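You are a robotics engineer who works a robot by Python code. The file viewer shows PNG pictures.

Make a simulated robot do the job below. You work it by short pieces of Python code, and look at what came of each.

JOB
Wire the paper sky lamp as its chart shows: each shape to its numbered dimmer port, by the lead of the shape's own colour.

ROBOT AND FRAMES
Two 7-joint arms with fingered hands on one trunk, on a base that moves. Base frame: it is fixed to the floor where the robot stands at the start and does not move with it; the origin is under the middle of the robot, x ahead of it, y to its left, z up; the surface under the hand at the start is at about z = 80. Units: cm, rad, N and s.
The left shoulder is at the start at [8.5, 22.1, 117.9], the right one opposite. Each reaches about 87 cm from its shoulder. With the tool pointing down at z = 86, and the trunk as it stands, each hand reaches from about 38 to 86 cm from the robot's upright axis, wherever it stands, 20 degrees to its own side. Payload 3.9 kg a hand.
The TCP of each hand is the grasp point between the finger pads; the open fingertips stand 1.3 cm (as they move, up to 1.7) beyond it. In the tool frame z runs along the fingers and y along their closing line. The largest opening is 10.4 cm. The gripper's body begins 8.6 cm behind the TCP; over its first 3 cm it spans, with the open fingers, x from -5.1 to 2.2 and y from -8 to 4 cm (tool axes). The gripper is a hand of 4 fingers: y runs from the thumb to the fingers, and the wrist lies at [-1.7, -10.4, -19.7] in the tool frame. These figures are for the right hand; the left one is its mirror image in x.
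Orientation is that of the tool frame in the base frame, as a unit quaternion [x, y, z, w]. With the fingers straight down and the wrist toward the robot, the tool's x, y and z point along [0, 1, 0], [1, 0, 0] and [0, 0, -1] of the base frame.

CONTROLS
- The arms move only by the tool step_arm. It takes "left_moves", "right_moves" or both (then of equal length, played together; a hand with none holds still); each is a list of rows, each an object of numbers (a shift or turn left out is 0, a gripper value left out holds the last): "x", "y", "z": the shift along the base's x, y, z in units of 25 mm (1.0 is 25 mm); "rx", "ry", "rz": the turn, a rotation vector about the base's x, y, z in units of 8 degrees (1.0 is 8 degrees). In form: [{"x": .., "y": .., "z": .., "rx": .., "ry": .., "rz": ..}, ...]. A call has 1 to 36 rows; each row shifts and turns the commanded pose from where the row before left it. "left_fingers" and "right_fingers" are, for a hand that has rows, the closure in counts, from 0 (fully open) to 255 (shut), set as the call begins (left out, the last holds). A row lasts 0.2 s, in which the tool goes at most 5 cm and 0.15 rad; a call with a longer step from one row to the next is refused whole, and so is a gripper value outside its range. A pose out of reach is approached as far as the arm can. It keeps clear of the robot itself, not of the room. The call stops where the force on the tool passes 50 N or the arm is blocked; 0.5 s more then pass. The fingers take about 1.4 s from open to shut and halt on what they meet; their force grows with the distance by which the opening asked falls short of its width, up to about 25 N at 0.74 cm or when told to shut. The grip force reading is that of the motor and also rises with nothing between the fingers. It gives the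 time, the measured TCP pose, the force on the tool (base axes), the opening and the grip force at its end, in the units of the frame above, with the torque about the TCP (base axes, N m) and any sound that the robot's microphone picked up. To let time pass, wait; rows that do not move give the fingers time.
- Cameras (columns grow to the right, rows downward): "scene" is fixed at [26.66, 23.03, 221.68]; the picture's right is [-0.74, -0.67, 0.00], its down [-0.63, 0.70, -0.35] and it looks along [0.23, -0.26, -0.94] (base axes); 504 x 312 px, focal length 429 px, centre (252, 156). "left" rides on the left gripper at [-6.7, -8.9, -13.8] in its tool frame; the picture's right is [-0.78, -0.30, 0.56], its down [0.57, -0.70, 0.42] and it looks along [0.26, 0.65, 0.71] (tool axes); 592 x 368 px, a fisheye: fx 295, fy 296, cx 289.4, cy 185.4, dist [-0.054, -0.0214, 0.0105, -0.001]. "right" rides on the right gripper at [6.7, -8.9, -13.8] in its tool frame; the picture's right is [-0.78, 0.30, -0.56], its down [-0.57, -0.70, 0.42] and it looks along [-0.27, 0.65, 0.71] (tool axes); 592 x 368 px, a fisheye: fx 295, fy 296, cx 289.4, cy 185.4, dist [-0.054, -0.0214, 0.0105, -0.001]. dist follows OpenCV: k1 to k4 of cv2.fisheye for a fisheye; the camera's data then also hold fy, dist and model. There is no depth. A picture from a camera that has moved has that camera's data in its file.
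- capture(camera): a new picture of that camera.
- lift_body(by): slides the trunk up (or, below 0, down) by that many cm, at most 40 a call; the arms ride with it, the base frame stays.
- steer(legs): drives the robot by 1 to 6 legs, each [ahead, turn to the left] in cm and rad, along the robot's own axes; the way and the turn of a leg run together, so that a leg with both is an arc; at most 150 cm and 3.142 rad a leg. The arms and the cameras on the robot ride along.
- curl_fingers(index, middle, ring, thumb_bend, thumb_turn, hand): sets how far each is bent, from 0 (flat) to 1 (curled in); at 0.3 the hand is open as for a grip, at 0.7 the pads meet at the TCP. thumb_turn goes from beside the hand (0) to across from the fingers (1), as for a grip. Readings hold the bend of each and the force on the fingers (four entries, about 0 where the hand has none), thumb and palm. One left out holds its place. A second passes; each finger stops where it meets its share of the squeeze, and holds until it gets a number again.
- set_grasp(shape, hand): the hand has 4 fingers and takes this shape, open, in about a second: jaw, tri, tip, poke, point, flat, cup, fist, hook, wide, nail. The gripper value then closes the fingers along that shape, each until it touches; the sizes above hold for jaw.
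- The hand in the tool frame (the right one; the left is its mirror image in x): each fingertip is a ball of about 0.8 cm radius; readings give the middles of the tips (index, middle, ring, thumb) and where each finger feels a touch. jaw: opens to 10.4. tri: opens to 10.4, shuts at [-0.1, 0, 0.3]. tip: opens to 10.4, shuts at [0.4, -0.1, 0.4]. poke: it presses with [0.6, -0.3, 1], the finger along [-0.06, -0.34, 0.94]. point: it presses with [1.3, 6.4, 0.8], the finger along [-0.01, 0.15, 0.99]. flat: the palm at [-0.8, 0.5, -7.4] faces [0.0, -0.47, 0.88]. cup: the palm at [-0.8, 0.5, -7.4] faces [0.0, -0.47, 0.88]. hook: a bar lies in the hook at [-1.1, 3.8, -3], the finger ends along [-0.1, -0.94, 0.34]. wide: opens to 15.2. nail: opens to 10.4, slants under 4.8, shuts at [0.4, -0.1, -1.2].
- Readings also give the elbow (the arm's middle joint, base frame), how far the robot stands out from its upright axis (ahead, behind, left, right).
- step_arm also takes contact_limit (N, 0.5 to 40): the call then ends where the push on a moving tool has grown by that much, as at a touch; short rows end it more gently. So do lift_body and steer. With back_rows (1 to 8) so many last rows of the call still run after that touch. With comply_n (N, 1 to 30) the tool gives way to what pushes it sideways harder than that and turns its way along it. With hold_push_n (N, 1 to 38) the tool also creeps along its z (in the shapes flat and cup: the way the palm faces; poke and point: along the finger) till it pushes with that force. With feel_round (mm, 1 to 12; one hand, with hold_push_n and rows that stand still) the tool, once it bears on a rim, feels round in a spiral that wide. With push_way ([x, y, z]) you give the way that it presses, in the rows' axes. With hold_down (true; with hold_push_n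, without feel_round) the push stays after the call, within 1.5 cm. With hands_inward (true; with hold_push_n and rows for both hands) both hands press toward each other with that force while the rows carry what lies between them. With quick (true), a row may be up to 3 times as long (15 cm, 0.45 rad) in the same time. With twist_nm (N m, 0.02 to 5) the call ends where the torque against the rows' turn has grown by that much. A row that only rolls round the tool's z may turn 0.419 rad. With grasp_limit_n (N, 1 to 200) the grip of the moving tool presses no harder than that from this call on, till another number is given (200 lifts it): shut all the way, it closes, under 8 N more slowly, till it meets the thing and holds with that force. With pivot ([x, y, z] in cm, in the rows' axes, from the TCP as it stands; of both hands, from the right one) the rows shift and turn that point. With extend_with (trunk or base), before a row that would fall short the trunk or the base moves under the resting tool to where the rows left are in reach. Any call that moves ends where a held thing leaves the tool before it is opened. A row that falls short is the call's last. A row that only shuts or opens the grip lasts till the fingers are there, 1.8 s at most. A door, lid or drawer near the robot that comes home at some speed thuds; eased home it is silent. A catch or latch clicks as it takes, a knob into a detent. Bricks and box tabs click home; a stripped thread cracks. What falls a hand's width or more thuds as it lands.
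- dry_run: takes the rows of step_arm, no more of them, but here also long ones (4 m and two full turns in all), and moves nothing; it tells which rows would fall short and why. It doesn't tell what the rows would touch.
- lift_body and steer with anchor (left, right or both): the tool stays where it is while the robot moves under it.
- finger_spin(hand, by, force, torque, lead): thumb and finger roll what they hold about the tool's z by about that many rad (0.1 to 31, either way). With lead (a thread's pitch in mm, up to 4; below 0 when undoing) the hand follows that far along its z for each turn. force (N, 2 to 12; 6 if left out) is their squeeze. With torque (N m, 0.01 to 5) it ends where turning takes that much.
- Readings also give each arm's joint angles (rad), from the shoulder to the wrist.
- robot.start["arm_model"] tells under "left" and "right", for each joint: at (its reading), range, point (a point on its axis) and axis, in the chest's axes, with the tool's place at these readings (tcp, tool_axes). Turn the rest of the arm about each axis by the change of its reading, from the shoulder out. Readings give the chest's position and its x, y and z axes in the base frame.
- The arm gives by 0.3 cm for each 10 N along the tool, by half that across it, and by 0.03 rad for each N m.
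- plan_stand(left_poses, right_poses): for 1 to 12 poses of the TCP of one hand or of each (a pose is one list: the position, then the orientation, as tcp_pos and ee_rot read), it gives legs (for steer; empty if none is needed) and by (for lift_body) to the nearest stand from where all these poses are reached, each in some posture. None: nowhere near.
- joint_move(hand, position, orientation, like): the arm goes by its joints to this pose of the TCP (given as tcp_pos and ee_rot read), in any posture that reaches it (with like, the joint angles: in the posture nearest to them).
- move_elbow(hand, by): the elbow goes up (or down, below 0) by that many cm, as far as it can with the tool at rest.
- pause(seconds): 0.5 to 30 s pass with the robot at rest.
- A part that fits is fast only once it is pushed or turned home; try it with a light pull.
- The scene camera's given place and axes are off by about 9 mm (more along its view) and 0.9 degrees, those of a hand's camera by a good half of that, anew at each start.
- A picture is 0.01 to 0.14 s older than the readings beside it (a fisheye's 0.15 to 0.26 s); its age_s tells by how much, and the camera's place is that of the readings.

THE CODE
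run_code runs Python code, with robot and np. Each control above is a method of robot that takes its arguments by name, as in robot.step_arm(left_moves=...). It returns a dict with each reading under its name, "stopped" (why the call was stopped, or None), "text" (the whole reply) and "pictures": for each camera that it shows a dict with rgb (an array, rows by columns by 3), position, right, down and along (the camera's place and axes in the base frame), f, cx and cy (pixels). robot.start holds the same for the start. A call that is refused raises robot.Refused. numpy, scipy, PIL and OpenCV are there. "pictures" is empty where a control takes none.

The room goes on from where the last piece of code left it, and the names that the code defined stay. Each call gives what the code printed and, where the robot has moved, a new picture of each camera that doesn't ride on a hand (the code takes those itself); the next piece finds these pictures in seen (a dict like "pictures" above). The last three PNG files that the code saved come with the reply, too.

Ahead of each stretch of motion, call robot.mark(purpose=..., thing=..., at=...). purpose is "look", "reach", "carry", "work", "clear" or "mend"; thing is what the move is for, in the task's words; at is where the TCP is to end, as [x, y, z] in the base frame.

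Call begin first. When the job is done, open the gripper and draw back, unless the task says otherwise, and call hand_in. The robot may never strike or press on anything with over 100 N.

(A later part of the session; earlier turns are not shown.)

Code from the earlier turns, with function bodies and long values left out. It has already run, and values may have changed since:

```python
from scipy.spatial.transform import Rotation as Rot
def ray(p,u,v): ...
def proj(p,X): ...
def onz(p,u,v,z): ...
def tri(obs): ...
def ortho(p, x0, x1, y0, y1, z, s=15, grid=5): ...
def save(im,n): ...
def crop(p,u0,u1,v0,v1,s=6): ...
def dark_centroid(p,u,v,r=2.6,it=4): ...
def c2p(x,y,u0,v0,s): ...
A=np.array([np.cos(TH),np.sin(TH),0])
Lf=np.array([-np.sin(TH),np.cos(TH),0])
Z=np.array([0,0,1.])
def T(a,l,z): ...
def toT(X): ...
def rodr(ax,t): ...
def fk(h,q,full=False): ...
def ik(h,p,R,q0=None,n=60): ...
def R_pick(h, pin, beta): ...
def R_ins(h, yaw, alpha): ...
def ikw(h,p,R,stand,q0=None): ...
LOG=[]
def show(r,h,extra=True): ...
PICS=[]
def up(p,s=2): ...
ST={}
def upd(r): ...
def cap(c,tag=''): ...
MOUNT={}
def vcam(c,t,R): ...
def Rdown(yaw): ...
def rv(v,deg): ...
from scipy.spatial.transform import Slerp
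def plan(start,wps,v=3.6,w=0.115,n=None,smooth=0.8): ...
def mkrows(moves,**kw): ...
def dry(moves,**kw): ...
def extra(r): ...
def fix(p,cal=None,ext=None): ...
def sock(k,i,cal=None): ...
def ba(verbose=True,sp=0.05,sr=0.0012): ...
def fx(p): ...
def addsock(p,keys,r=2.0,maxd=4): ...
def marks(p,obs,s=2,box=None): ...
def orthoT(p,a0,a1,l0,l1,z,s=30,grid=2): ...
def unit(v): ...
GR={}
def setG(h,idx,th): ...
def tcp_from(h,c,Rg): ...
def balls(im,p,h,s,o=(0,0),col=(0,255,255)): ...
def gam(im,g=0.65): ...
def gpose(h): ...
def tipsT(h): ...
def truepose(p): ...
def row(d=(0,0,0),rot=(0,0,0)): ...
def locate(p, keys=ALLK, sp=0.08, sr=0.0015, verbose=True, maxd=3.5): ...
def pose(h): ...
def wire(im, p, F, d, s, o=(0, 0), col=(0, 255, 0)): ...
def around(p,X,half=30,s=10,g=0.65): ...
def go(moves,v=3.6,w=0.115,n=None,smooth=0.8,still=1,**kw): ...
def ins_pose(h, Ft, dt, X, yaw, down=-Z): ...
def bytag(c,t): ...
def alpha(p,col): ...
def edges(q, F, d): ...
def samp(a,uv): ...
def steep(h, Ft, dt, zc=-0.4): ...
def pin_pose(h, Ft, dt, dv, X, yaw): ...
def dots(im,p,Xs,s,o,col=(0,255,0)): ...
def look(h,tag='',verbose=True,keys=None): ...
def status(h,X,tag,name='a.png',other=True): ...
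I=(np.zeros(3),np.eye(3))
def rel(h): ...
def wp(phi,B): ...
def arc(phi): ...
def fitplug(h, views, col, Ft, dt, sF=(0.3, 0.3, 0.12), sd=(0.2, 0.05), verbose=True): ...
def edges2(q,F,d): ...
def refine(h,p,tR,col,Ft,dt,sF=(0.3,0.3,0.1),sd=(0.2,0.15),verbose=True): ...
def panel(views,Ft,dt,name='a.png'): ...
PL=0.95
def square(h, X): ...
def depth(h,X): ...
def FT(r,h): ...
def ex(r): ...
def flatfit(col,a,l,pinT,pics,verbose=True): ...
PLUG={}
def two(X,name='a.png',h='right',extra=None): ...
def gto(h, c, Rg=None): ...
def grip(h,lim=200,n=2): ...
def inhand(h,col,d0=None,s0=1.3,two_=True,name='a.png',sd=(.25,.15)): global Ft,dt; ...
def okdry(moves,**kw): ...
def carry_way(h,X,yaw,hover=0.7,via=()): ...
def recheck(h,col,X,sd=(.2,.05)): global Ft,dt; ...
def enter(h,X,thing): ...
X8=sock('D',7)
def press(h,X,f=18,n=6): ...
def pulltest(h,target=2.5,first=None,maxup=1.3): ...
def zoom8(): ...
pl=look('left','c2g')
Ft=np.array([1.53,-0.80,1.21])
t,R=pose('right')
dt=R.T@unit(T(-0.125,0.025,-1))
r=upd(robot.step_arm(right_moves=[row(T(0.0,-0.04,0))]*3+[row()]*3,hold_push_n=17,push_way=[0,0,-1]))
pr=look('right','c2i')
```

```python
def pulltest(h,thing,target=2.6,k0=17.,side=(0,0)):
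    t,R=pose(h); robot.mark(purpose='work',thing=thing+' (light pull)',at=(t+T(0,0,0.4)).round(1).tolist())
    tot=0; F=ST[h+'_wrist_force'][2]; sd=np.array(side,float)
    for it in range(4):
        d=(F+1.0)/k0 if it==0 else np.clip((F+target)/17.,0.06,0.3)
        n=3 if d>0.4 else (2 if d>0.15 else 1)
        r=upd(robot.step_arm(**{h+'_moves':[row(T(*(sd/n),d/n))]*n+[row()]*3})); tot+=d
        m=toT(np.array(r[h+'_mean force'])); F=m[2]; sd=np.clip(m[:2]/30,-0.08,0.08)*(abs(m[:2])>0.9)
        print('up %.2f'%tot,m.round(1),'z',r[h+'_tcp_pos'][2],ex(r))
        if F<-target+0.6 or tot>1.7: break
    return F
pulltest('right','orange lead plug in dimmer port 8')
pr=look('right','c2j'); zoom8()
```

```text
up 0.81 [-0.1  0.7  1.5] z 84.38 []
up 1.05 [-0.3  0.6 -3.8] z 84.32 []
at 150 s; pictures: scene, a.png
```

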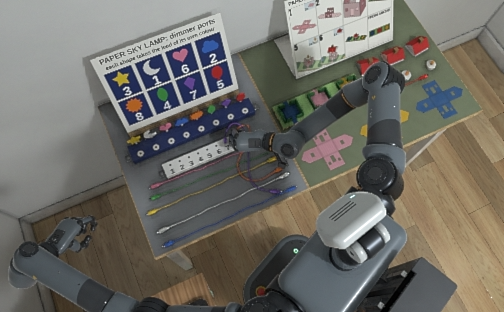

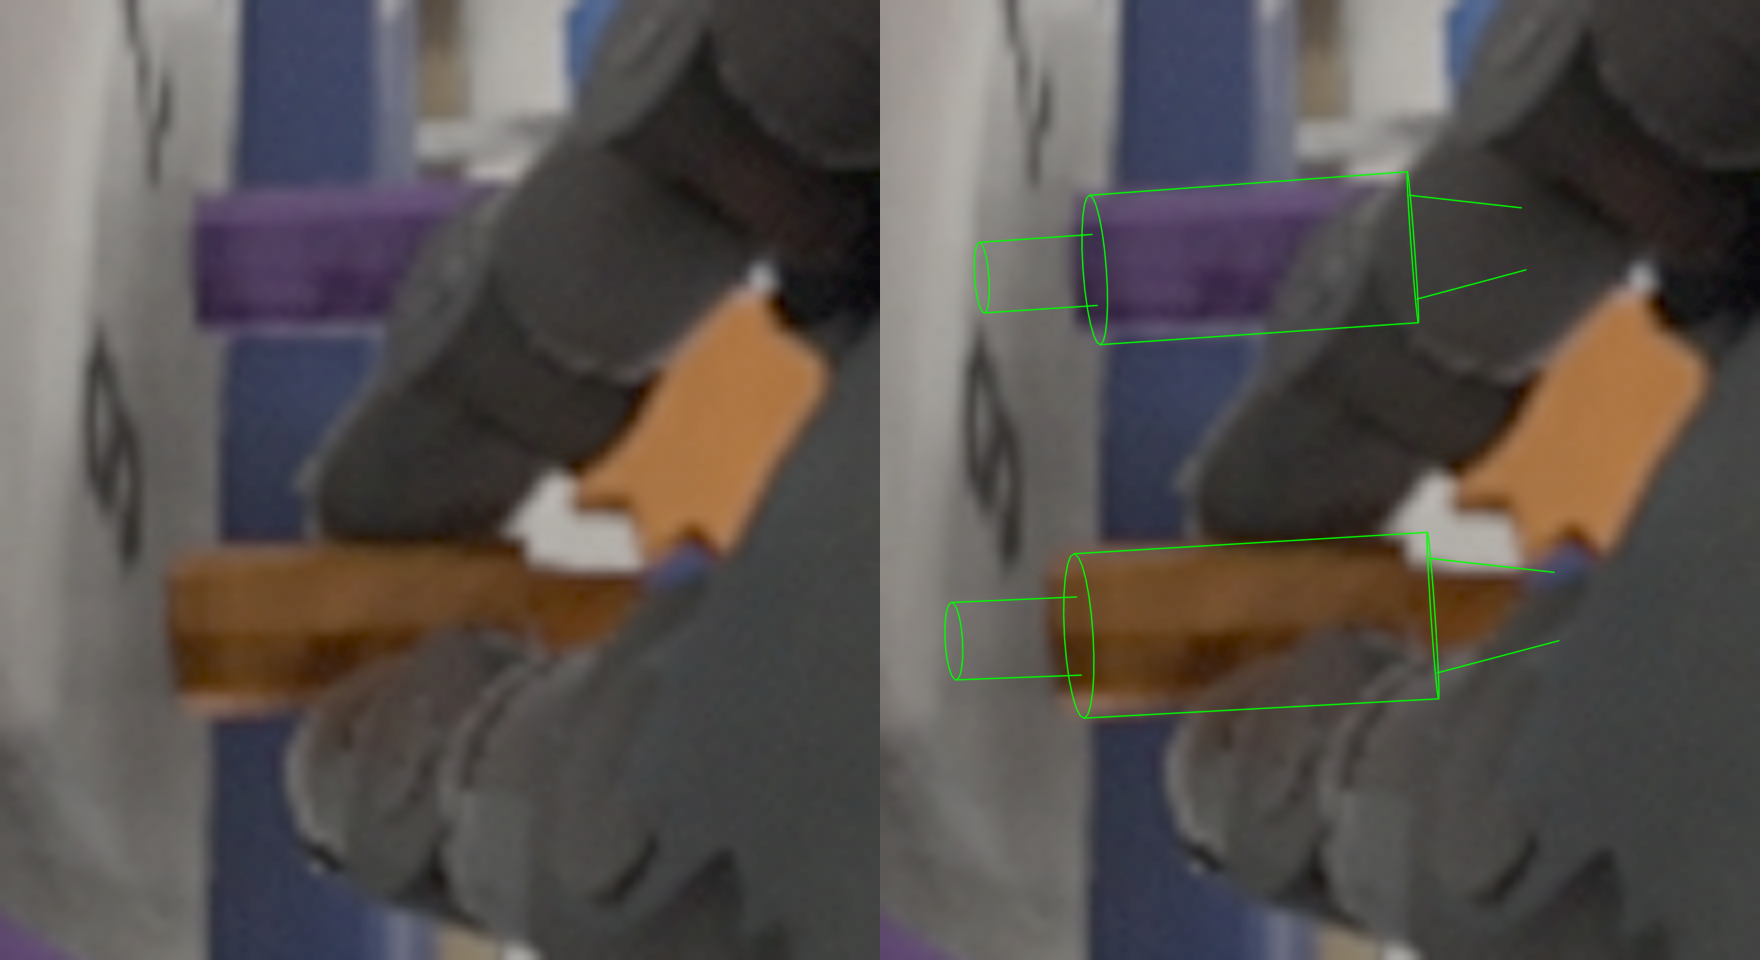

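```python
for L in LOG:
    if 63<L['time_s']<101:
        R_=Rot.from_quat(L['right_ee_rot']).as_matrix(); tp=np.array(L['right_tcp_pos']); tips=toT(tp+np.array(L['right_fingertips'])@R_.T)
        print(L['time_s'],toT(tp).round(2),'idx',tips[0].round(2),'th',tips[3].round(2),'z',toT(R_[:,2]).round(2),toT(np.array(L['right_wrist_force'])).round(1),L['right_gripper_width'],L['right_finger forces'][0],L['right_fingertips'][0],L['right_fingertips'][3])
print(ST['left_fingertips'],ST['left_gripper_width'])
print([(p['cam'],p['tag']) for p in PICS][:60])
print(PLUG)
```

```text
64.5 [71.06 11.54 84.72] idx [71.07 12.53 84.21] th [70.74 10.53 83.92] z [ 0.74  0.04 -0.67] [-0.  -2.2 -4.6] 0.33 19.1 [0.73, 0.74, 0.38] [0.33, -1.26, 0.26]
65.3 [71.08 11.56 84.71] idx [71.12 12.38 84.18] th [70.89 10.57 83.95] z [ 0.74  0.04 -0.67] [-0.  -2.7  0.3] 0.28 18.5 [0.66, 0.59, 0.41] [0.23, -1.2, 0.33]
66.8 [71.09 11.7  84.56] idx [71.29 13.6  84.3 ] th [70.89  9.96 83.7 ] z [ 0.74  0.04 -0.67] [0.3 0.5 0.6] 2.01 0.0 [0.82, 1.7, 0.4] [0.0, -1.92, 0.36]
68.6 [67.53 11.15 87.1 ] idx [67.73 13.05 86.83] th [67.34  9.41 86.24] z [ 0.75  0.04 -0.67] [ 0.3  0.  -0.5] 2.01 0.0 [0.82, 1.7, 0.4] [0.0, -1.92, 0.36]
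73.3 [49.52 44.72 82.3 ] idx [50.58 45.19 82.23] th [48.7  45.28 82.24] z [ 0.08  0.54 -0.84] [-0.3 -0.  -0.3] 0.35 0.0 [0.76, 0.79, 0.4] [0.04, -0.95, 0.29]
74.5 [49.56 44.44 81.44] idx [50.62 44.91 81.37] th [48.67 45.02 81.38] z [ 0.08  0.54 -0.84] [-0.4 -1.1  1.2] 0.39 0.4 [0.76, 0.79, 0.4] [0.02, -1.02, 0.29]
76.6 [49.63 50.65 81.28] idx [50.78 50.98 81.18] th [48.74 51.22 81.22] z [ 0.08  0.54 -0.84] [ 0.1 -0.6  3.1] 0.35 1.3 [0.68, 0.93, 0.36] [0.02, -1.02, 0.29]
77.7 [49.62 51.2  81.39] idx [50.77 51.54 81.29] th [48.77 51.79 81.35] z [ 0.08  0.54 -0.84] [ 0.4 -0.   2.5] 0.33 2.2 [0.68, 0.93, 0.36] [0.06, -0.99, 0.28]
78.8 [49.48 51.94 81.41] idx [51.18 52.19 81.18] th [47.94 52.8  81.5 ] z [ 0.08  0.54 -0.84] [ 0.6  0.5 -0.1] 1.57 0.1 [0.79, 1.47, 0.46] [0.04, -1.75, 0.27]
80.7 [49.82 51.81 80.77] idx [51.51 52.07 80.55] th [48.27 52.67 80.85] z [ 0.08  0.54 -0.84] [-0.7  0.7  1.2] 1.58 1.8 [0.79, 1.47, 0.46] [0.04, -1.75, 0.27]
82.2 [49.79 51.89 80.87] idx [50.58 52.37 80.77] th [48.58 52.12 80.68] z [ 0.08  0.54 -0.84] [0.3 2.8 4.2] 0.23 18.8 [0.63, 0.54, 0.41] [-0.44, -1.16, 0.19]
84.6 [51.42 48.85 84.82] idx [52.21 49.33 84.72] th [50.22 48.97 84.49] z [ 0.08  0.54 -0.84] [ 0.   0.  -0.1] 0.02 10.7 [0.63, 0.54, 0.41] [-0.59, -1.08, 0.24]
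87.6 [50.3  52.97 80.88] idx [51.06 53.54 80.83] th [49.11 52.97 80.6 ] z [ 0.07  0.54 -0.84] [-0.5  0.1 -0.4] 0.02 9.4 [0.7, 0.5, 0.4] [-0.61, -1.04, 0.15]
88.9 [50.31 52.98 80.89] idx [52.32 53.18 80.61] th [48.91 55.17 81.78] z [ 0.07  0.55 -0.84] [-0.3  0.7  0.4] 2.71 0.0 [0.8, 1.82, 0.48] [1.57, -2.22, 0.36]
89.6 [50.31 52.98 80.89] idx [52.27 53.14 80.66] th [48.89 55.13 81.86] z [ 0.07  0.55 -0.84] [-0.8 -0.6  0.4] 2.61 0.1 [0.77, 1.78, 0.41] [1.58, -2.24, 0.27]
93.0 [49.86 52.44 81.82] idx [51.73 53.1  81.82] th [47.82 54.2  82.4 ] z [ 0.04  0.49 -0.87] [ 1.  -0.6  0.2] 2.61 0.0 [0.77, 1.78, 0.41] [1.58, -2.24, 0.27]
93.9 [49.9  52.42 81.82] idx [51.77 53.07 81.81] th [47.89 53.3  81.8 ] z [ 0.04  0.49 -0.87] [-0.1 -0.2  0.4] 2.46 0.0 [0.77, 1.78, 0.41] [0.52, -2.1, 0.36]
95.0 [49.96 52.29 81.53] idx [51.83 52.93 81.41] th [47.95 53.14 81.35] z [ 0.05  0.33 -0.94] [0.  0.4 0.6] 2.46 0.1 [0.77, 1.78, 0.41] [0.52, -2.1, 0.36]
96.6 [49.76 52.24 79.88] idx [51.63 52.9  79.82] th [47.75 53.1  79.74] z [ 0.05  0.39 -0.92] [-1.2  0.6  0.4] 2.46 0.0 [0.77, 1.78, 0.41] [0.52, -2.1, 0.36]
97.7 [49.79 52.23 79.88] idx [51.46 52.91 79.87] th [49.27 52.95 79.91] z [ 0.05  0.39 -0.92] [-0.7 -0.2 -1. ] 0.71 12.0 [0.79, 1.58, 0.36] [0.61, -0.6, 0.22]
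98.2 [49.79 52.23 79.88] idx [51.46 52.9  79.89] th [49.27 52.95 79.91] z [ 0.05  0.39 -0.92] [1.  0.3 0.3] 0.71 12.2 [0.79, 1.58, 0.34] [0.61, -0.6, 0.22]
100.0 [51.8  48.82 85.39] idx [53.47 49.48 85.4 ] th [51.28 49.53 85.42] z [ 0.05  0.39 -0.92] [ 0.3 -0.4 -0.2] 0.7 12.2 [0.79, 1.58, 0.34] [0.61, -0.6, 0.22]
100.9 [51.8  48.76 85.35] idx [53.61 49.45 85.31] th [51.46 49.38 85.49] z [ 0.05  0.39 -0.92] [ 0.7 -1.3 -0.5] 0.71 10.7 [0.81, 1.72, 0.39] [0.58, -0.41, 0.09]
[[-0.86, 1.3, -1.19], [1.04, -0.33, -4.67], [3.01, -0.75, -5.36], [-0.1, -1.56, -1.3]] 1.35
[('left', 'start'), ('right', 'start'), ('scene', 'start'), ('right', 'tip'), ('left', 'drive'), ('right', 'drive'), ('left', 'park'), ('right', 'mid'), ('left', 'park2'), ('right', 'mid2'), ('left', 'hov'), ('right', 'hov'), ('left', 'down'), ('right', 'down'), ('left', 'closed'), ('right', 'closed'), ('left', 'reopen'), ('right', 'reopen'), ('right', 'reopen'), ('right', 'down2'), ('left', 'down2'), ('right', 'closed2'), ('left', 'closed2'), ('right', 'lift'), ('left', 'lift'), ('right', 'lift'), ('left', 'lift'), ('right', 'turned'), ('left', 'turned'), ('scene', ''), ('right', 'h8'), ('left', 'h8'), ('scene', ''), ('right', 'in8'), ('left', 'in8'), ('right', 'in8'), ('right', 'in8b'), ('right', 'sq8'), ('left', 'nail'), ('right', 'lost'), ('scene', ''), ('right', 'o2'), ('left', 'o2'), ('scene', ''), ('right', 'o2'), ('left', 'o2'), ('right', 'o3'), ('left', 'o3'), ('right', 'o4'), ('left', 'o4'), ('right', 'o5'), ('left', 'o5'), ('right', 'o6'), ('left', 'o6'), ('right', 'o7'), ('left', 'o7'), ('right', 'o8'), ('left', 'o8'), ('right', 'o9'), ('right', 'o10')]
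{'purple': (array([63.62159005, 22.57188858, 80.68      ]), array([0.40338588, 0.91502996, 0.        ])), 'blue': (array([61.1560381 , 23.53894428, 80.68      ]), array([0.40377374, 0.91485888, 0.        ])), 'white': (array([65.33482113, 21.76266087, 80.68      ]), array([0.36123447, 0.93247502, 0.        ])), 'yellow': (array([72.75478427, 19.94616843, 80.68      ]), array([0.39494387, 0.91870525, 0.        ])), 'green': (array([75.51343976, 15.31384371, 80.68      ]), array([0.3866778 , 0.92221488, 0.        ])), 'pink': (array([78.55403141, 12.91893116, 80.68      ]), array([0.43552553, 0.90017638, 0.        ]))}
at 150 s; pictures: none, as the robot has not moved
```

```python
def pulltest(h,thing,target=2.6,k0=14.,side=(0,0)):
    t,R=pose(h); robot.mark(purpose='work',thing=thing+' (light pull)',at=(t+T(0,0,0.4)).round(1).tolist())
    tot=0; F=ST[h+'_wrist_force'][2]; sd=np.array(side,float)
    for it in range(4):
        d=max(F,1)/k0 if it==0 else np.clip((F+target)/24.,0.06,0.3)
        n=3 if d>0.4 else (2 if d>0.15 else 1)
        r=upd(robot.step_arm(**{h+'_moves':[row(T(*(sd/n),d/n))]*n+[row()]*3})); tot+=d
        m=toT(np.array(r[h+'_mean force'])); F=m[2]; sd=np.clip(m[:2]/30,-0.08,0.08)*(abs(m[:2])>0.9)
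        print('up %.2f'%tot,m.round(1),'z',r[h+'_tcp_pos'][2],ex(r))
        if F<-target+0.6 or tot>1.7: break
    return F
MV={'right':np.array([0.39,-0.1,0.345]),'left':np.array([-0.39,-0.1,0.345])}
def vpose(h,P0,d,beta):
    R=R_pick(h,d,beta)@GR[h][1].T; return P0-R@MV[h],R
tl,Rl=pose('left'); print('left',toT(tl).round(1),toT(Rl.T).round(2),tipsT('left').round(1),'cam',toT(tl+Rl@MOUNT['left'][0]).round(1))
pl=look('left','c2k',verbose=False); ps=cap('scene','c2k')
for col in ['pink','green','yellow','white','blue']:
    c=toT(PLUG[col][0]); PLUG[col]=flatfit(col,c[0],c[1],(0,1),[pl,ps])
t,R=pose('right')
c,d=PLUG['pink']; P0=c-2.05*d; P0[2]=81.3
back=t-R@GR['right'][1][:,2]*3.2+T(0,0,0.8)
for beta in (15,20):
    V=vpose('right',P0,d,beta); Ve=vpose('right',T(toT(c)[0],51.05,81.3),Lf,beta)
    Gd=tcp_from('right',T(toT(c)[0],52.8,79.9),R_pick('right',Lf,beta))
    print(beta,'cam',toT(Gd[0]+Gd[1]@MOUNT['right'][0]).round(1),okdry({'right':[(back,R),(T(66,25,92),Slerp([0,1],Rot.from_matrix([R,V[1]]))(0.5).as_matrix()),(V[0]+3*Z,V[1]),V,Ve,Gd]}))
```

```text
left [57.4 64.1 91.9] [[ 0.64  0.71 -0.29]
 [ 0.77 -0.6   0.23]
 [-0.01 -0.37 -0.93]] [[57.8 63.2 93.5]
 [57.8 66.8 95.9]
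 [58.8 68.7 95.8]
 [56.1 65.5 92.8]] cam [ 46.3  69.8 104.6]
pink centre [67.06 42.61 80.68] dir [0.054 0.999 0.   ] cost -36.9
green centre [63.34 43.92 80.68] dir [0.033 0.999 0.   ] cost -26.1
yellow centre [58.99 46.8  80.68] dir [0. 1. 0.] cost -42.4
white centre [51.91 45.77 80.68] dir [-0.027  1.     0.   ] cost -35.6
blue centre [46.94 45.62 80.68] dir [-0.009  1.     0.   ] cost -32.0
DRY: right hand would fall short: row 23, 24, 25 (row 23: the arm would meet the robot's body; short by 2.2 cm and 0.017 rad; no clear posture reaches the last pose from here; it does with the base 10.0 cm ahead and 0.0 to the left and the trunk moved by -15.0; with extend_with the robot looks for a place from which the rows are in reach)
15 cam [60.6 58.3 95.5] False
DRY: right hand would fall short: row 24, 25, 26 (row 24: the arm would meet the robot's body; short by 0.6 cm and 0.0 rad; no clear posture reaches the last pose from here; it does with the base 10.0 cm ahead and 0.0 to the left and the trunk moved by -15.0; with extend_with the robot looks for a place from which the rows are in reach)
20 cam [60.6 56.9 95.9] False
at 150 s; pictures: scene
```

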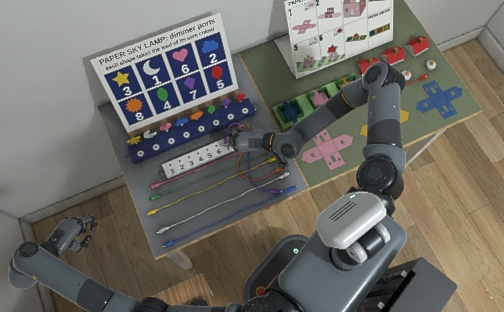

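```python
for k in ['stands out','robot x, y, heading','trunk travel left (down, up)','chest position','chest axes','left_elbow','right_elbow']: print(k,ST[k])
save(gam(crop(ps,100,470,190,312,4),0.7),'a.png')
p0=bytag('scene','start'); save(gam(crop(p0,100,470,190,312,4),0.7),'b.png')
save(up(pl,2),'c.png')
```

```text
stands out [69.8, 23.5, 57.9, 54.3]
robot x, y, heading [15.39, -0.3, -0.007]
trunk travel left (down, up) [-63.4, 30.6]
chest position [15.18, 0.06, 118.17]
chest axes [[1.0, -0.002, -0.0006], [0.002, 1.0, 0.0], [0.0006, 0.0, 1.0]]
left_elbow [44.53, 39.65, 108.94]
right_elbow [39.69, -46.45, 117.49]
at 150 s; pictures: a.png, b.png, c.png
```

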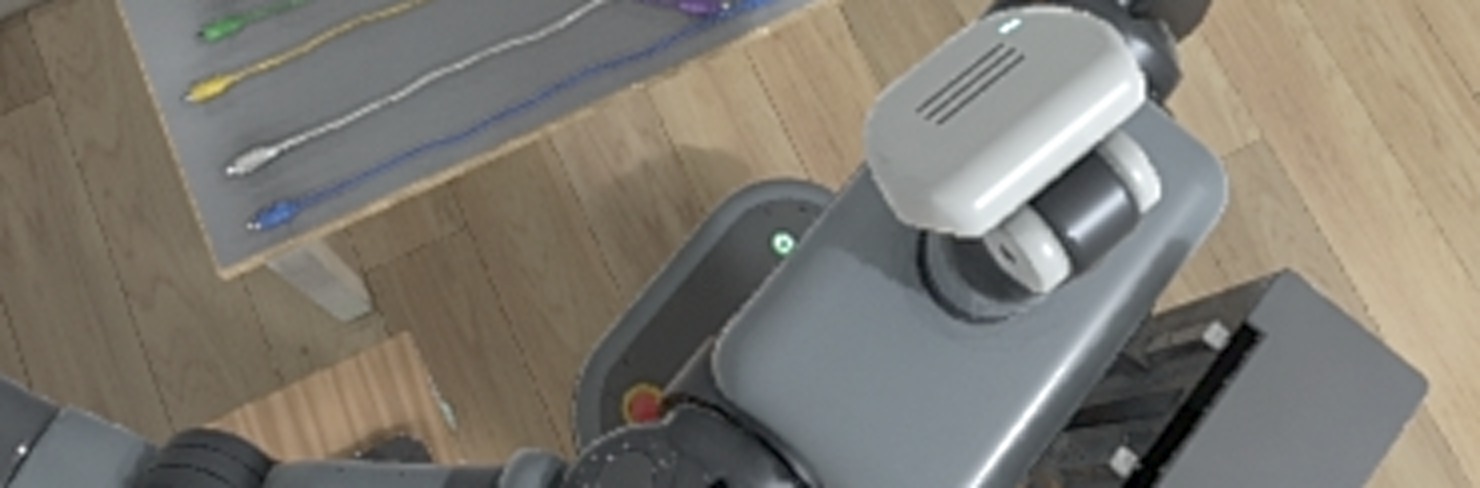

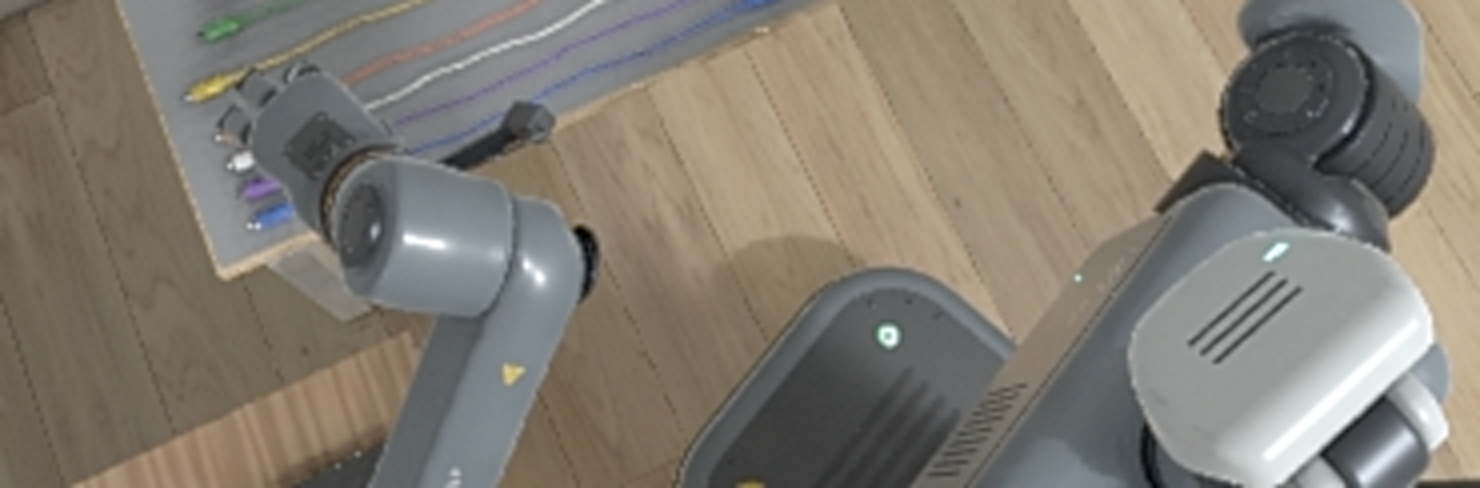

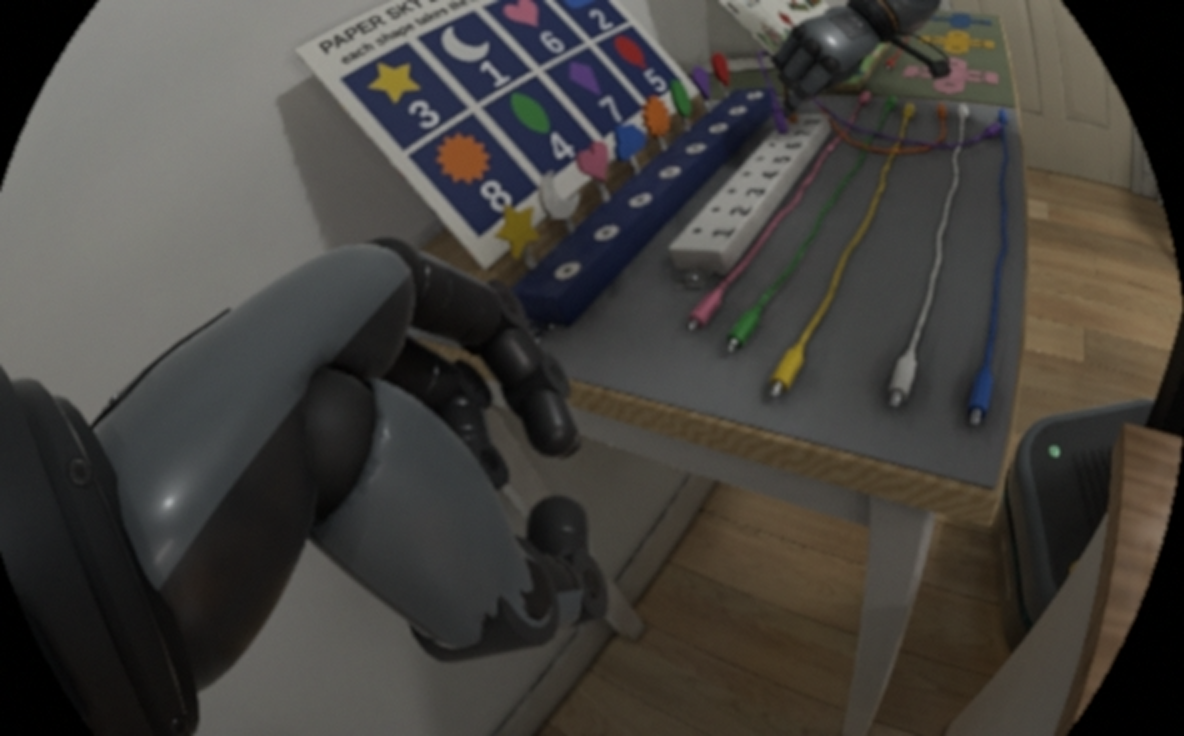

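```python
def reach(h,wps,**kw):
    r=robot.dry_run(**mkrows({h:wps},**kw)); return 'every row is in reach' in r['text']
t,R=pose('right')
for col in ['pink','green','yellow','white','blue']:
    c,d=PLUG[col]; P0=c-2.05*d; P0[2]=81.3; out=[]
    for yaw in (0,15):
        dd=np.cos(np.radians(yaw))*Lf+np.sin(np.radians(yaw))*A
        for beta in (12,16,20,24,28,32):
            V=vpose('right',P0,d,beta); Ve=vpose('right',T(toT(c)[0]+yaw/15,51.05,81.3),dd,beta)
            Gd=tcp_from('right',T(toT(c)[0]+yaw/10,53.0,79.7),R_pick('right',dd,beta))
            if reach('right',[(back,R),(T(64,25,92),Slerp([0,1],Rot.from_matrix([R,V[1]]))(0.5).as_matrix()),(V[0]+3*Z,V[1]),V,Ve,Gd]): out.append((yaw,beta)); break
    print(col,out)
```

```text
pink []
green []
yellow [(0, 32)]
white []
blue []
at 150 s; pictures: scene
```

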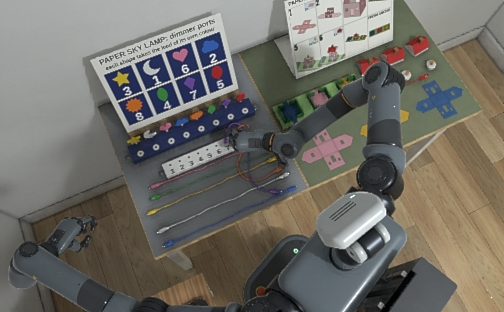

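```python
def why(h,wps,**kw):
    a=mkrows({h:wps},**kw); r=robot.dry_run(**a); return len(a[h+'_moves']),r['text'].split('\n')[0][:330]
for col in ['pink','yellow','blue']:
    c,d=PLUG[col]; P0=c-2.05*d; P0[2]=81.3
    for yaw,beta in ((0,24),(0,32),(-15,20),(-15,28)):
        dd=np.cos(np.radians(yaw))*Lf+np.sin(np.radians(yaw))*A
        V=vpose('right',P0,d,beta); Ve=vpose('right',T(toT(c)[0]+yaw/15,51.05,81.3),dd,beta)
        Gd=tcp_from('right',T(toT(c)[0]+yaw/10,53.0,79.7),R_pick('right',dd,beta))
        print(col,yaw,beta,why('right',[(back,R),(T(64,25,92),Slerp([0,1],Rot.from_matrix([R,V[1]]))(0.5).as_matrix()),(V[0]+3*Z,V[1]),V,Ve,Gd]))
```

```text
pink 0 24 (26, "right hand would fall short: row 25, 26 (row 25: the arm would meet the robot's body; short by 2.3 cm and 0.0 rad; the last pose is in reach with the trunk moved by -15.0 cm; with extend_with the robot looks for a place from which the rows are in reach)")
pink 0 32 (27, 'right hand would fall short: row 27 (row 27: the arm is stretched; short by 1.2 cm and 0.0 rad; the last pose is in reach with the trunk moved by -5.0 cm; with extend_with the robot looks for a place from which the rows are in reach)')
pink -15 20 (26, "right hand would fall short: row 25, 26 (row 25: the arm would meet the robot's body; short by 0.8 cm and 0.017 rad; the last pose is in reach with the trunk moved by -10.0 cm; with extend_with the robot looks for a place from which the rows are in reach)")
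pink -15 28 (26, 'every row is in reach')
yellow 0 24 (24, "right hand would fall short: row 23, 24 (row 23: the arm would meet the robot's body; short by 0.9 cm and 0.0 rad; the last pose is in reach with the trunk moved by -10.0 cm; with extend_with the robot looks for a place from which the rows are in reach)")
yellow 0 32 (25, 'every row is in reach')
yellow -15 20 (25, "right hand would fall short: row 25 (row 25: the arm would meet the robot's body; short by 0.4 cm and 0.0 rad; the last pose is in reach with the trunk moved by -10.0 cm; with extend_with the robot looks for a place from which the rows are in reach)")
yellow -15 28 (25, 'every row is in reach')
blue 0 24 (25, "right hand would fall short: row 24, 25 (row 24: the arm would meet the robot's body; short by 2.4 cm and 0.0 rad; the last pose is in reach with the trunk moved by -20.0 cm; with extend_with the robot looks for a place from which the rows are in reach)")
blue 0 32 (25, "right hand would fall short: row 24, 25 (row 24: the arm would meet the robot's body; short by 0.3 cm and 0.0 rad; the last pose is in reach with the trunk moved by -10.0 cm; with extend_with the robot looks for a place from which the rows are in reach)")
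blue -15 20 (25, "right hand would fall short: row 24, 25 (row 24: the arm would meet the robot's body; short by 0.9 cm and 0.017 rad; the last pose is in reach with the trunk moved by -10.0 cm; with extend_with the robot looks for a place from which the rows are in reach)")
blue -15 28 (25, 'every row is in reach')
at 150 s; pictures: scene
```

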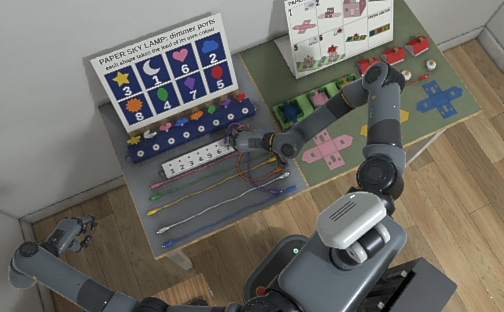

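```python
def release(h,thing,val=212,dist=3.2,extra_=()):
    t,R=pose(h); b=t-R@GR[h][1][:,2]*dist+T(0,0,0.8)
    robot.mark(purpose='clear',thing=thing,at=(extra_[-1][0] if extra_ else b).round(1).tolist())
    a=mkrows({h:[(b,R)]+list(extra_)},v=2.5 if not extra_ else 3.6,smooth=0.5)[h+'_moves']
    r=upd(robot.step_arm(**{h+'_moves':[row(T(0,0,-0.12)),row()]+a+[row()],h+'_fingers':val}))
    print('release w',r[h+'_gripper_width'],FT(r,h),ex(r)); return r
t,R=pose('right')
r=release('right','orange lead plug',extra_=[(t+T(-5.5,2,5.5),R)])
pr=look('right','c2l'); 
im=wire(gam(up(pr,2),0.7).copy(),pr,X8,-Z,2); save(im,'a.png')
robot.mark(purpose='reach',thing='pink lead (trunk lower for reach)',at=pose('right')[0].round(1).tolist())
r=upd(robot.lift_body(by=-12,anchor='both')); print(r['stopped'],ex(r),r['chest position'],r['right_elbow'],r['left_elbow'])
show(r,'right',False); show(r,'left',False)
```

```text
release w 1.73 ('F', [-0.1, 0.2, -0.2], 'mean', None) []
located right ['L4', 'L5', 'L6', 'D1', 'D3', 'D4', 'D5'] max 0.43 [-0.08  -0.085  0.016 -0.002 -0.     0.002]
None [] [15.12, 0.03, 106.41] [33.84, -48.42, 114.15] [44.8, 41.31, 100.88]
t 154.4 stopped None
right tcp [ 65.59 -13.25  89.99] T [65.5  13.67 89.99] F [-0.1, 0.1, -0.3] M [0.02, -0.02, -0.01] w 1.73 gf 0.0
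t 154.4 stopped None
left tcp [77.9  36.57 91.98] T [57.19 64.31 91.98] F [0.2, 1.2, 0.8] M [-0.02, -0.01, 0.01] w 1.35 gf 0.0
at 154 s; pictures: scene, a.png
```

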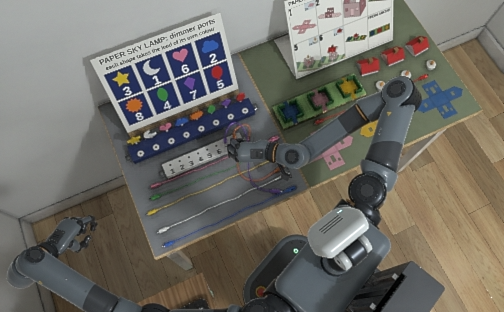

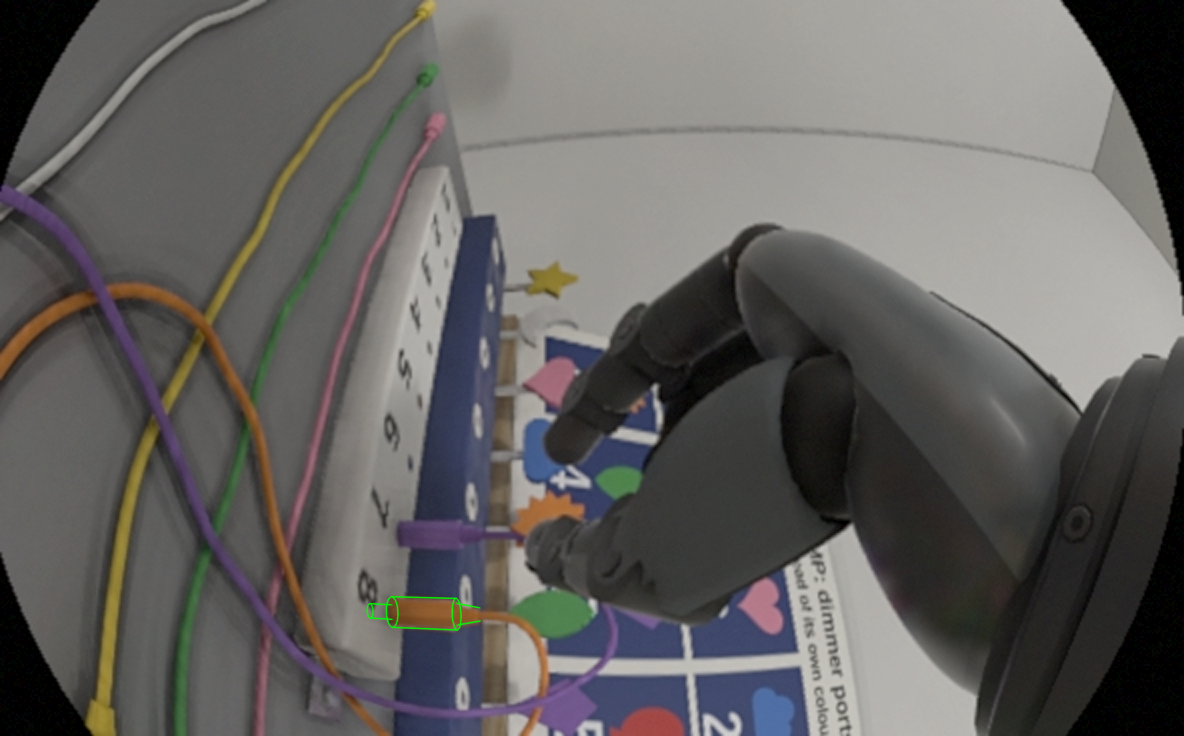

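```python
t,R=pose('right')
def ydir(yaw): return np.cos(np.radians(yaw))*Lf+np.sin(np.radians(yaw))*A
for col in ['pink','green','yellow','white','blue']:
    c,d=PLUG[col]; P0=c-2.05*d; P0[2]=81.3; out=[]
    for yaw in (0,-10):
        dd=ydir(yaw)
        for beta in (12,16,20,24,28,32):
            V=vpose('right',P0,d,beta); Ve=vpose('right',T(toT(c)[0]+yaw/15,51.05,81.3),dd,beta)
            Gd=tcp_from('right',T(toT(c)[0]+yaw/10,53.0,79.7),R_pick('right',dd,beta))
            if reach('right',[(V[0]+3*Z,V[1]),V,Ve,Gd]): out.append((yaw,beta)); break
    print(col,out)
```

```text
pink [(0, 24), (-10, 20)]
green [(0, 24), (-10, 16)]
yellow [(0, 20), (-10, 16)]
white [(0, 24), (-10, 16)]
blue [(0, 28), (-10, 20)]
at 154 s; pictures: scene
```

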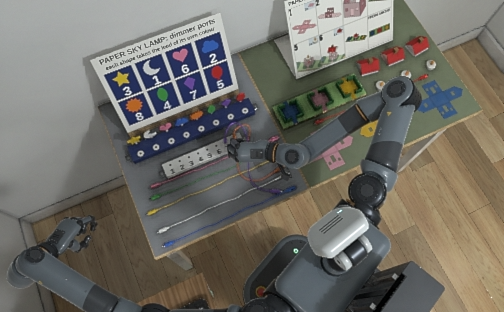

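```python
def hoverV(h,col,beta,via=(),hov=1.6,val=246):
    c,d=PLUG[col]; P0=c-2.05*d; P0[2]=81.3; V=vpose(h,P0,d,beta); t,R=pose(h); S_=Slerp([0,1],Rot.from_matrix([R,V[1]]))
    way=[(p_,S_(f).as_matrix()) for p_,f in via]+[(V[0]+(hov+3)*Z-1.5*d,V[1]),(V[0]+hov*Z,V[1])]
    if not okdry({h:way}): return None
    robot.mark(purpose='reach',thing=col+' lead plug',at=V[0].round(1).tolist())
    return go({h:way},still=2,**{h+'_fingers':val})
def seeflat(col,h='right',name='a.png'):
    global pr,pl
    pr=look('right',col+'f',verbose=False); pl=look('left',col+'f',verbose=False)
    c,d=PLUG[col]; cT=toT(c); PLUG[col]=flatfit(col,cT[0],cT[1],toT(d)[:2],[pr,pl]); c,d=PLUG[col]
    two(c,name,h,extra=(c+1.3*d,d))
r=hoverV('right','pink',22,via=[(T(65,26,91),0.5)])
seeflat('pink'); print(tipsT('right').round(2),ST['right_fingertips'])
```

```text
right rows 23 err [-0.01  0.06 -0.15] rot 0.007 w 0.28 ff [0.1, 0.1, 0.0, 0.1, 0.1, 0.0] F [-0.4, 0.8, 0.1]
pink centre [67.14 42.81 80.68] dir [0.041 0.999 0.   ] cost -34.8
[[68.06 40.38 82.79]
 [65.67 37.62 86.96]
 [64.45 35.91 87.05]
 [65.97 40.7  82.83]] [[0.72, 0.88, 0.47], [-1.06, -0.38, -4.62], [-2.97, -0.71, -5.45], [0.06, -1.13, 0.36]]
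at 159 s; pictures: scene, a.png
```

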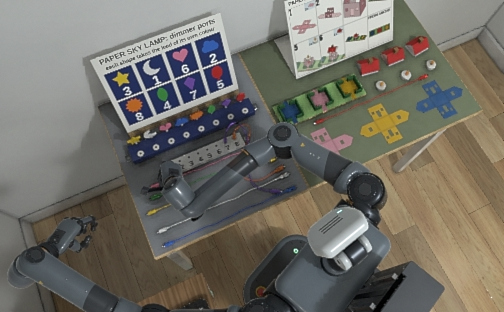

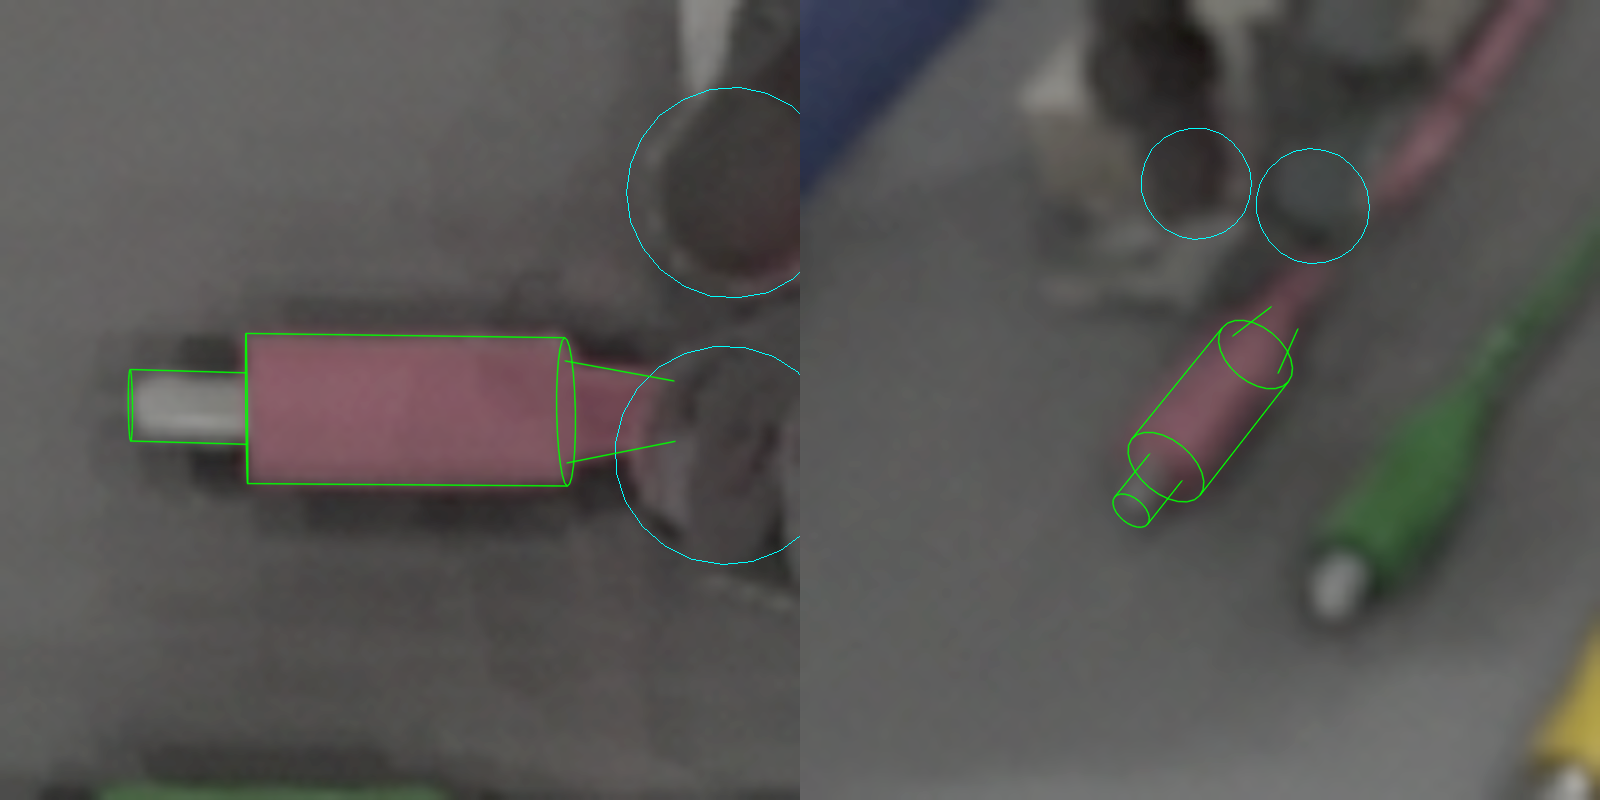

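```python
def vpose2(h,P0,d,beta):
    tips=np.array(ST[h+'_fingertips']); m=(tips[0]+tips[3])/2
    R=R_pick(h,d,beta)@GR[h][1].T; return P0-R@m,R
def slide(h,col,beta,ends,v=1.8,f=1.5):
    c,d=PLUG[col]; P0=c-2.05*d; P0[2]=81.22; V=vpose2(h,P0,d,beta)
    r=go({h:[(V[0]+0.5*Z,V[1]),V]},v=0.7,still=1)
    t,R=pose(h); way=[]
    for p_,dd,b in ends:
        W=vpose2(h,p_,dd,b); W[0][2]=t[2]+(W[0][2]-p_[2])-(V[0][2]-P0[2]); way.append(W)
    robot.mark(purpose='carry',thing=col+' lead plug (slide to the table edge)',at=way[-1][0].round(1).tolist())
    r=go({h:way},v=v,w=0.08,still=1,hold_push_n=f,push_way=[0,0,-1]); print(tipsT(h)[[0,3]].round(2)); return r
r=slide('right','pink',22,[(T(66.2,51.05,81.22),ydir(-10),22)])
pr=look('right','pe',verbose=False); pl=look('left','pe',verbose=False)
Fx=T(66.2,51.05,80.68)+3.16*ydir(-10)
two(Fx-1.3*Lf,'a.png','right',extra=(Fx,ydir(-10)))
```

```text
right rows 5 err [-0.17  0.01 -0.11] rot 0.006 w 0.28 ff [0.1, 0.0, 0.0, 0.1, 0.0, 0.1] F [-0.2, -0.4, 0.8]
right rows 9 err [ 0.16  0.05 -0.1 ] rot 0.005 w 0.53 ff [2.0, 0.0, 0.1, 0.1, 3.4, 0.0] F [0.3, 1.0, 3.0]
[[67.25 51.14 81.16]
 [65.6  50.78 81.02]]
at 163 s; pictures: scene, a.png
```

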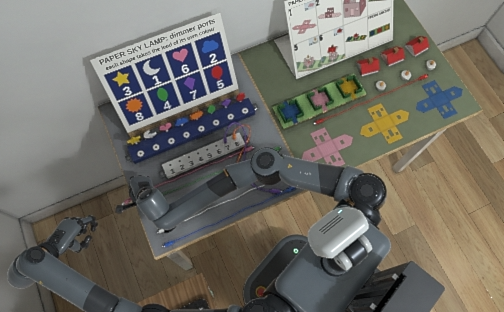

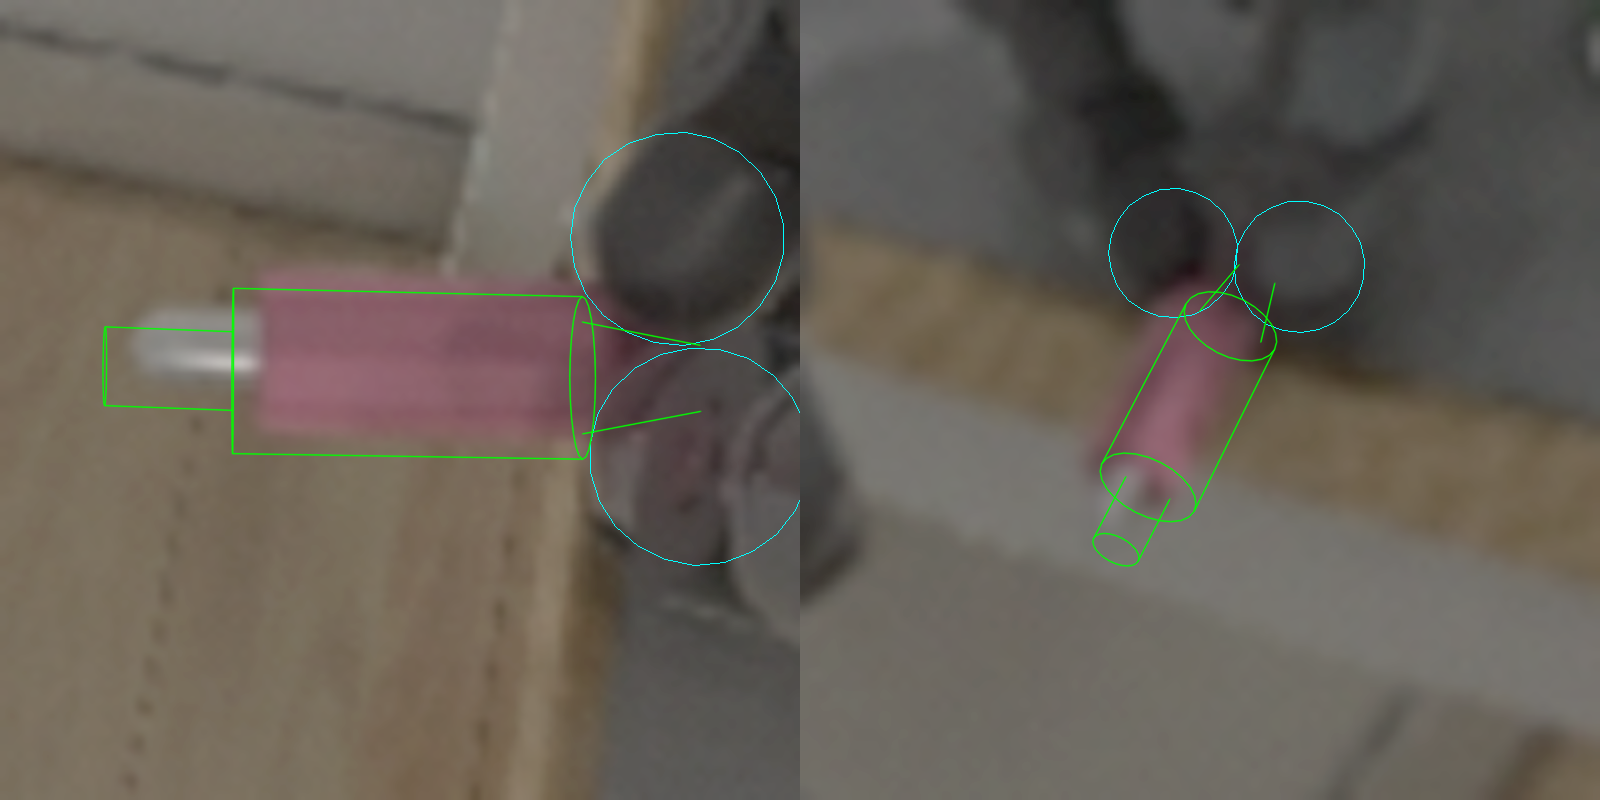

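```python
def edgefit(col,F0,d0,h='right',name='a.png',pics=None):
    global pr,pl
    pr=look('right',col+'e',verbose=False); pl=look('left',col+'e',verbose=False)
    V=[(pr,I),(pl,I)] if h=='right' else [(pl,I),(pr,I)]
    if pics is not None: V=V[:pics]
    best=None
    F,d=fitplug(h,V,col,F0,d0,sF=(.5,.5,.5),sd=(.3,.4))
    F,d=fitplug(h,V,col,F,d,sF=(.3,.3,.3),sd=(.2,.3),verbose=False)
    print('front',toT(F).round(2),'dir',toT(d).round(3),'droop %.1f'%np.degrees(np.arcsin(-d[2])))
    two(F-1.3*d,name,h,extra=(F,d)); return F,d
t,R=pose('right')
robot.mark(purpose='reach',thing='pink lead plug',at=(t+T(0,1.5,-0.8)).round(1).tolist())
r=upd(robot.step_arm(right_moves=[row(T(0,0.15,0.1)),row(T(0,0.15,0.1)),row(),row()],right_fingers=200))
print(r['right_gripper_width'],FT(r,'right'),r['right_fingertips'])
d0=unit(ydir(-10)*np.cos(0.3)-Z*np.sin(0.3)); F0=T(66.3,51.3,80.68)+2.65*d0
Fe,de=edgefit('pink',F0,d0); print(tipsT('right')[[0,3]].round(2))
```

```text
2.04 ('F', [-0.6, -0.2, -0.6], 'mean', [-0.1, 0.1, -0.4]) [[0.74, 1.77, 0.36], [-1.12, -0.37, -4.71], [-2.99, -0.77, -5.47], [0.04, -1.91, 0.33]]
fit [ 0.07  -0.462 -0.204 -0.246 -0.153] Ft [82.34 23.53 80.51] dt [ 0.391  0.918 -0.074] cost -39.7
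front [66.41 54.06 80.5 ] dir [ 0.001  0.997 -0.082] droop 4.7
[[68.29 51.14 81.11]
 [64.55 51.36 81.2 ]]
at 164 s; pictures: scene, a.png
```

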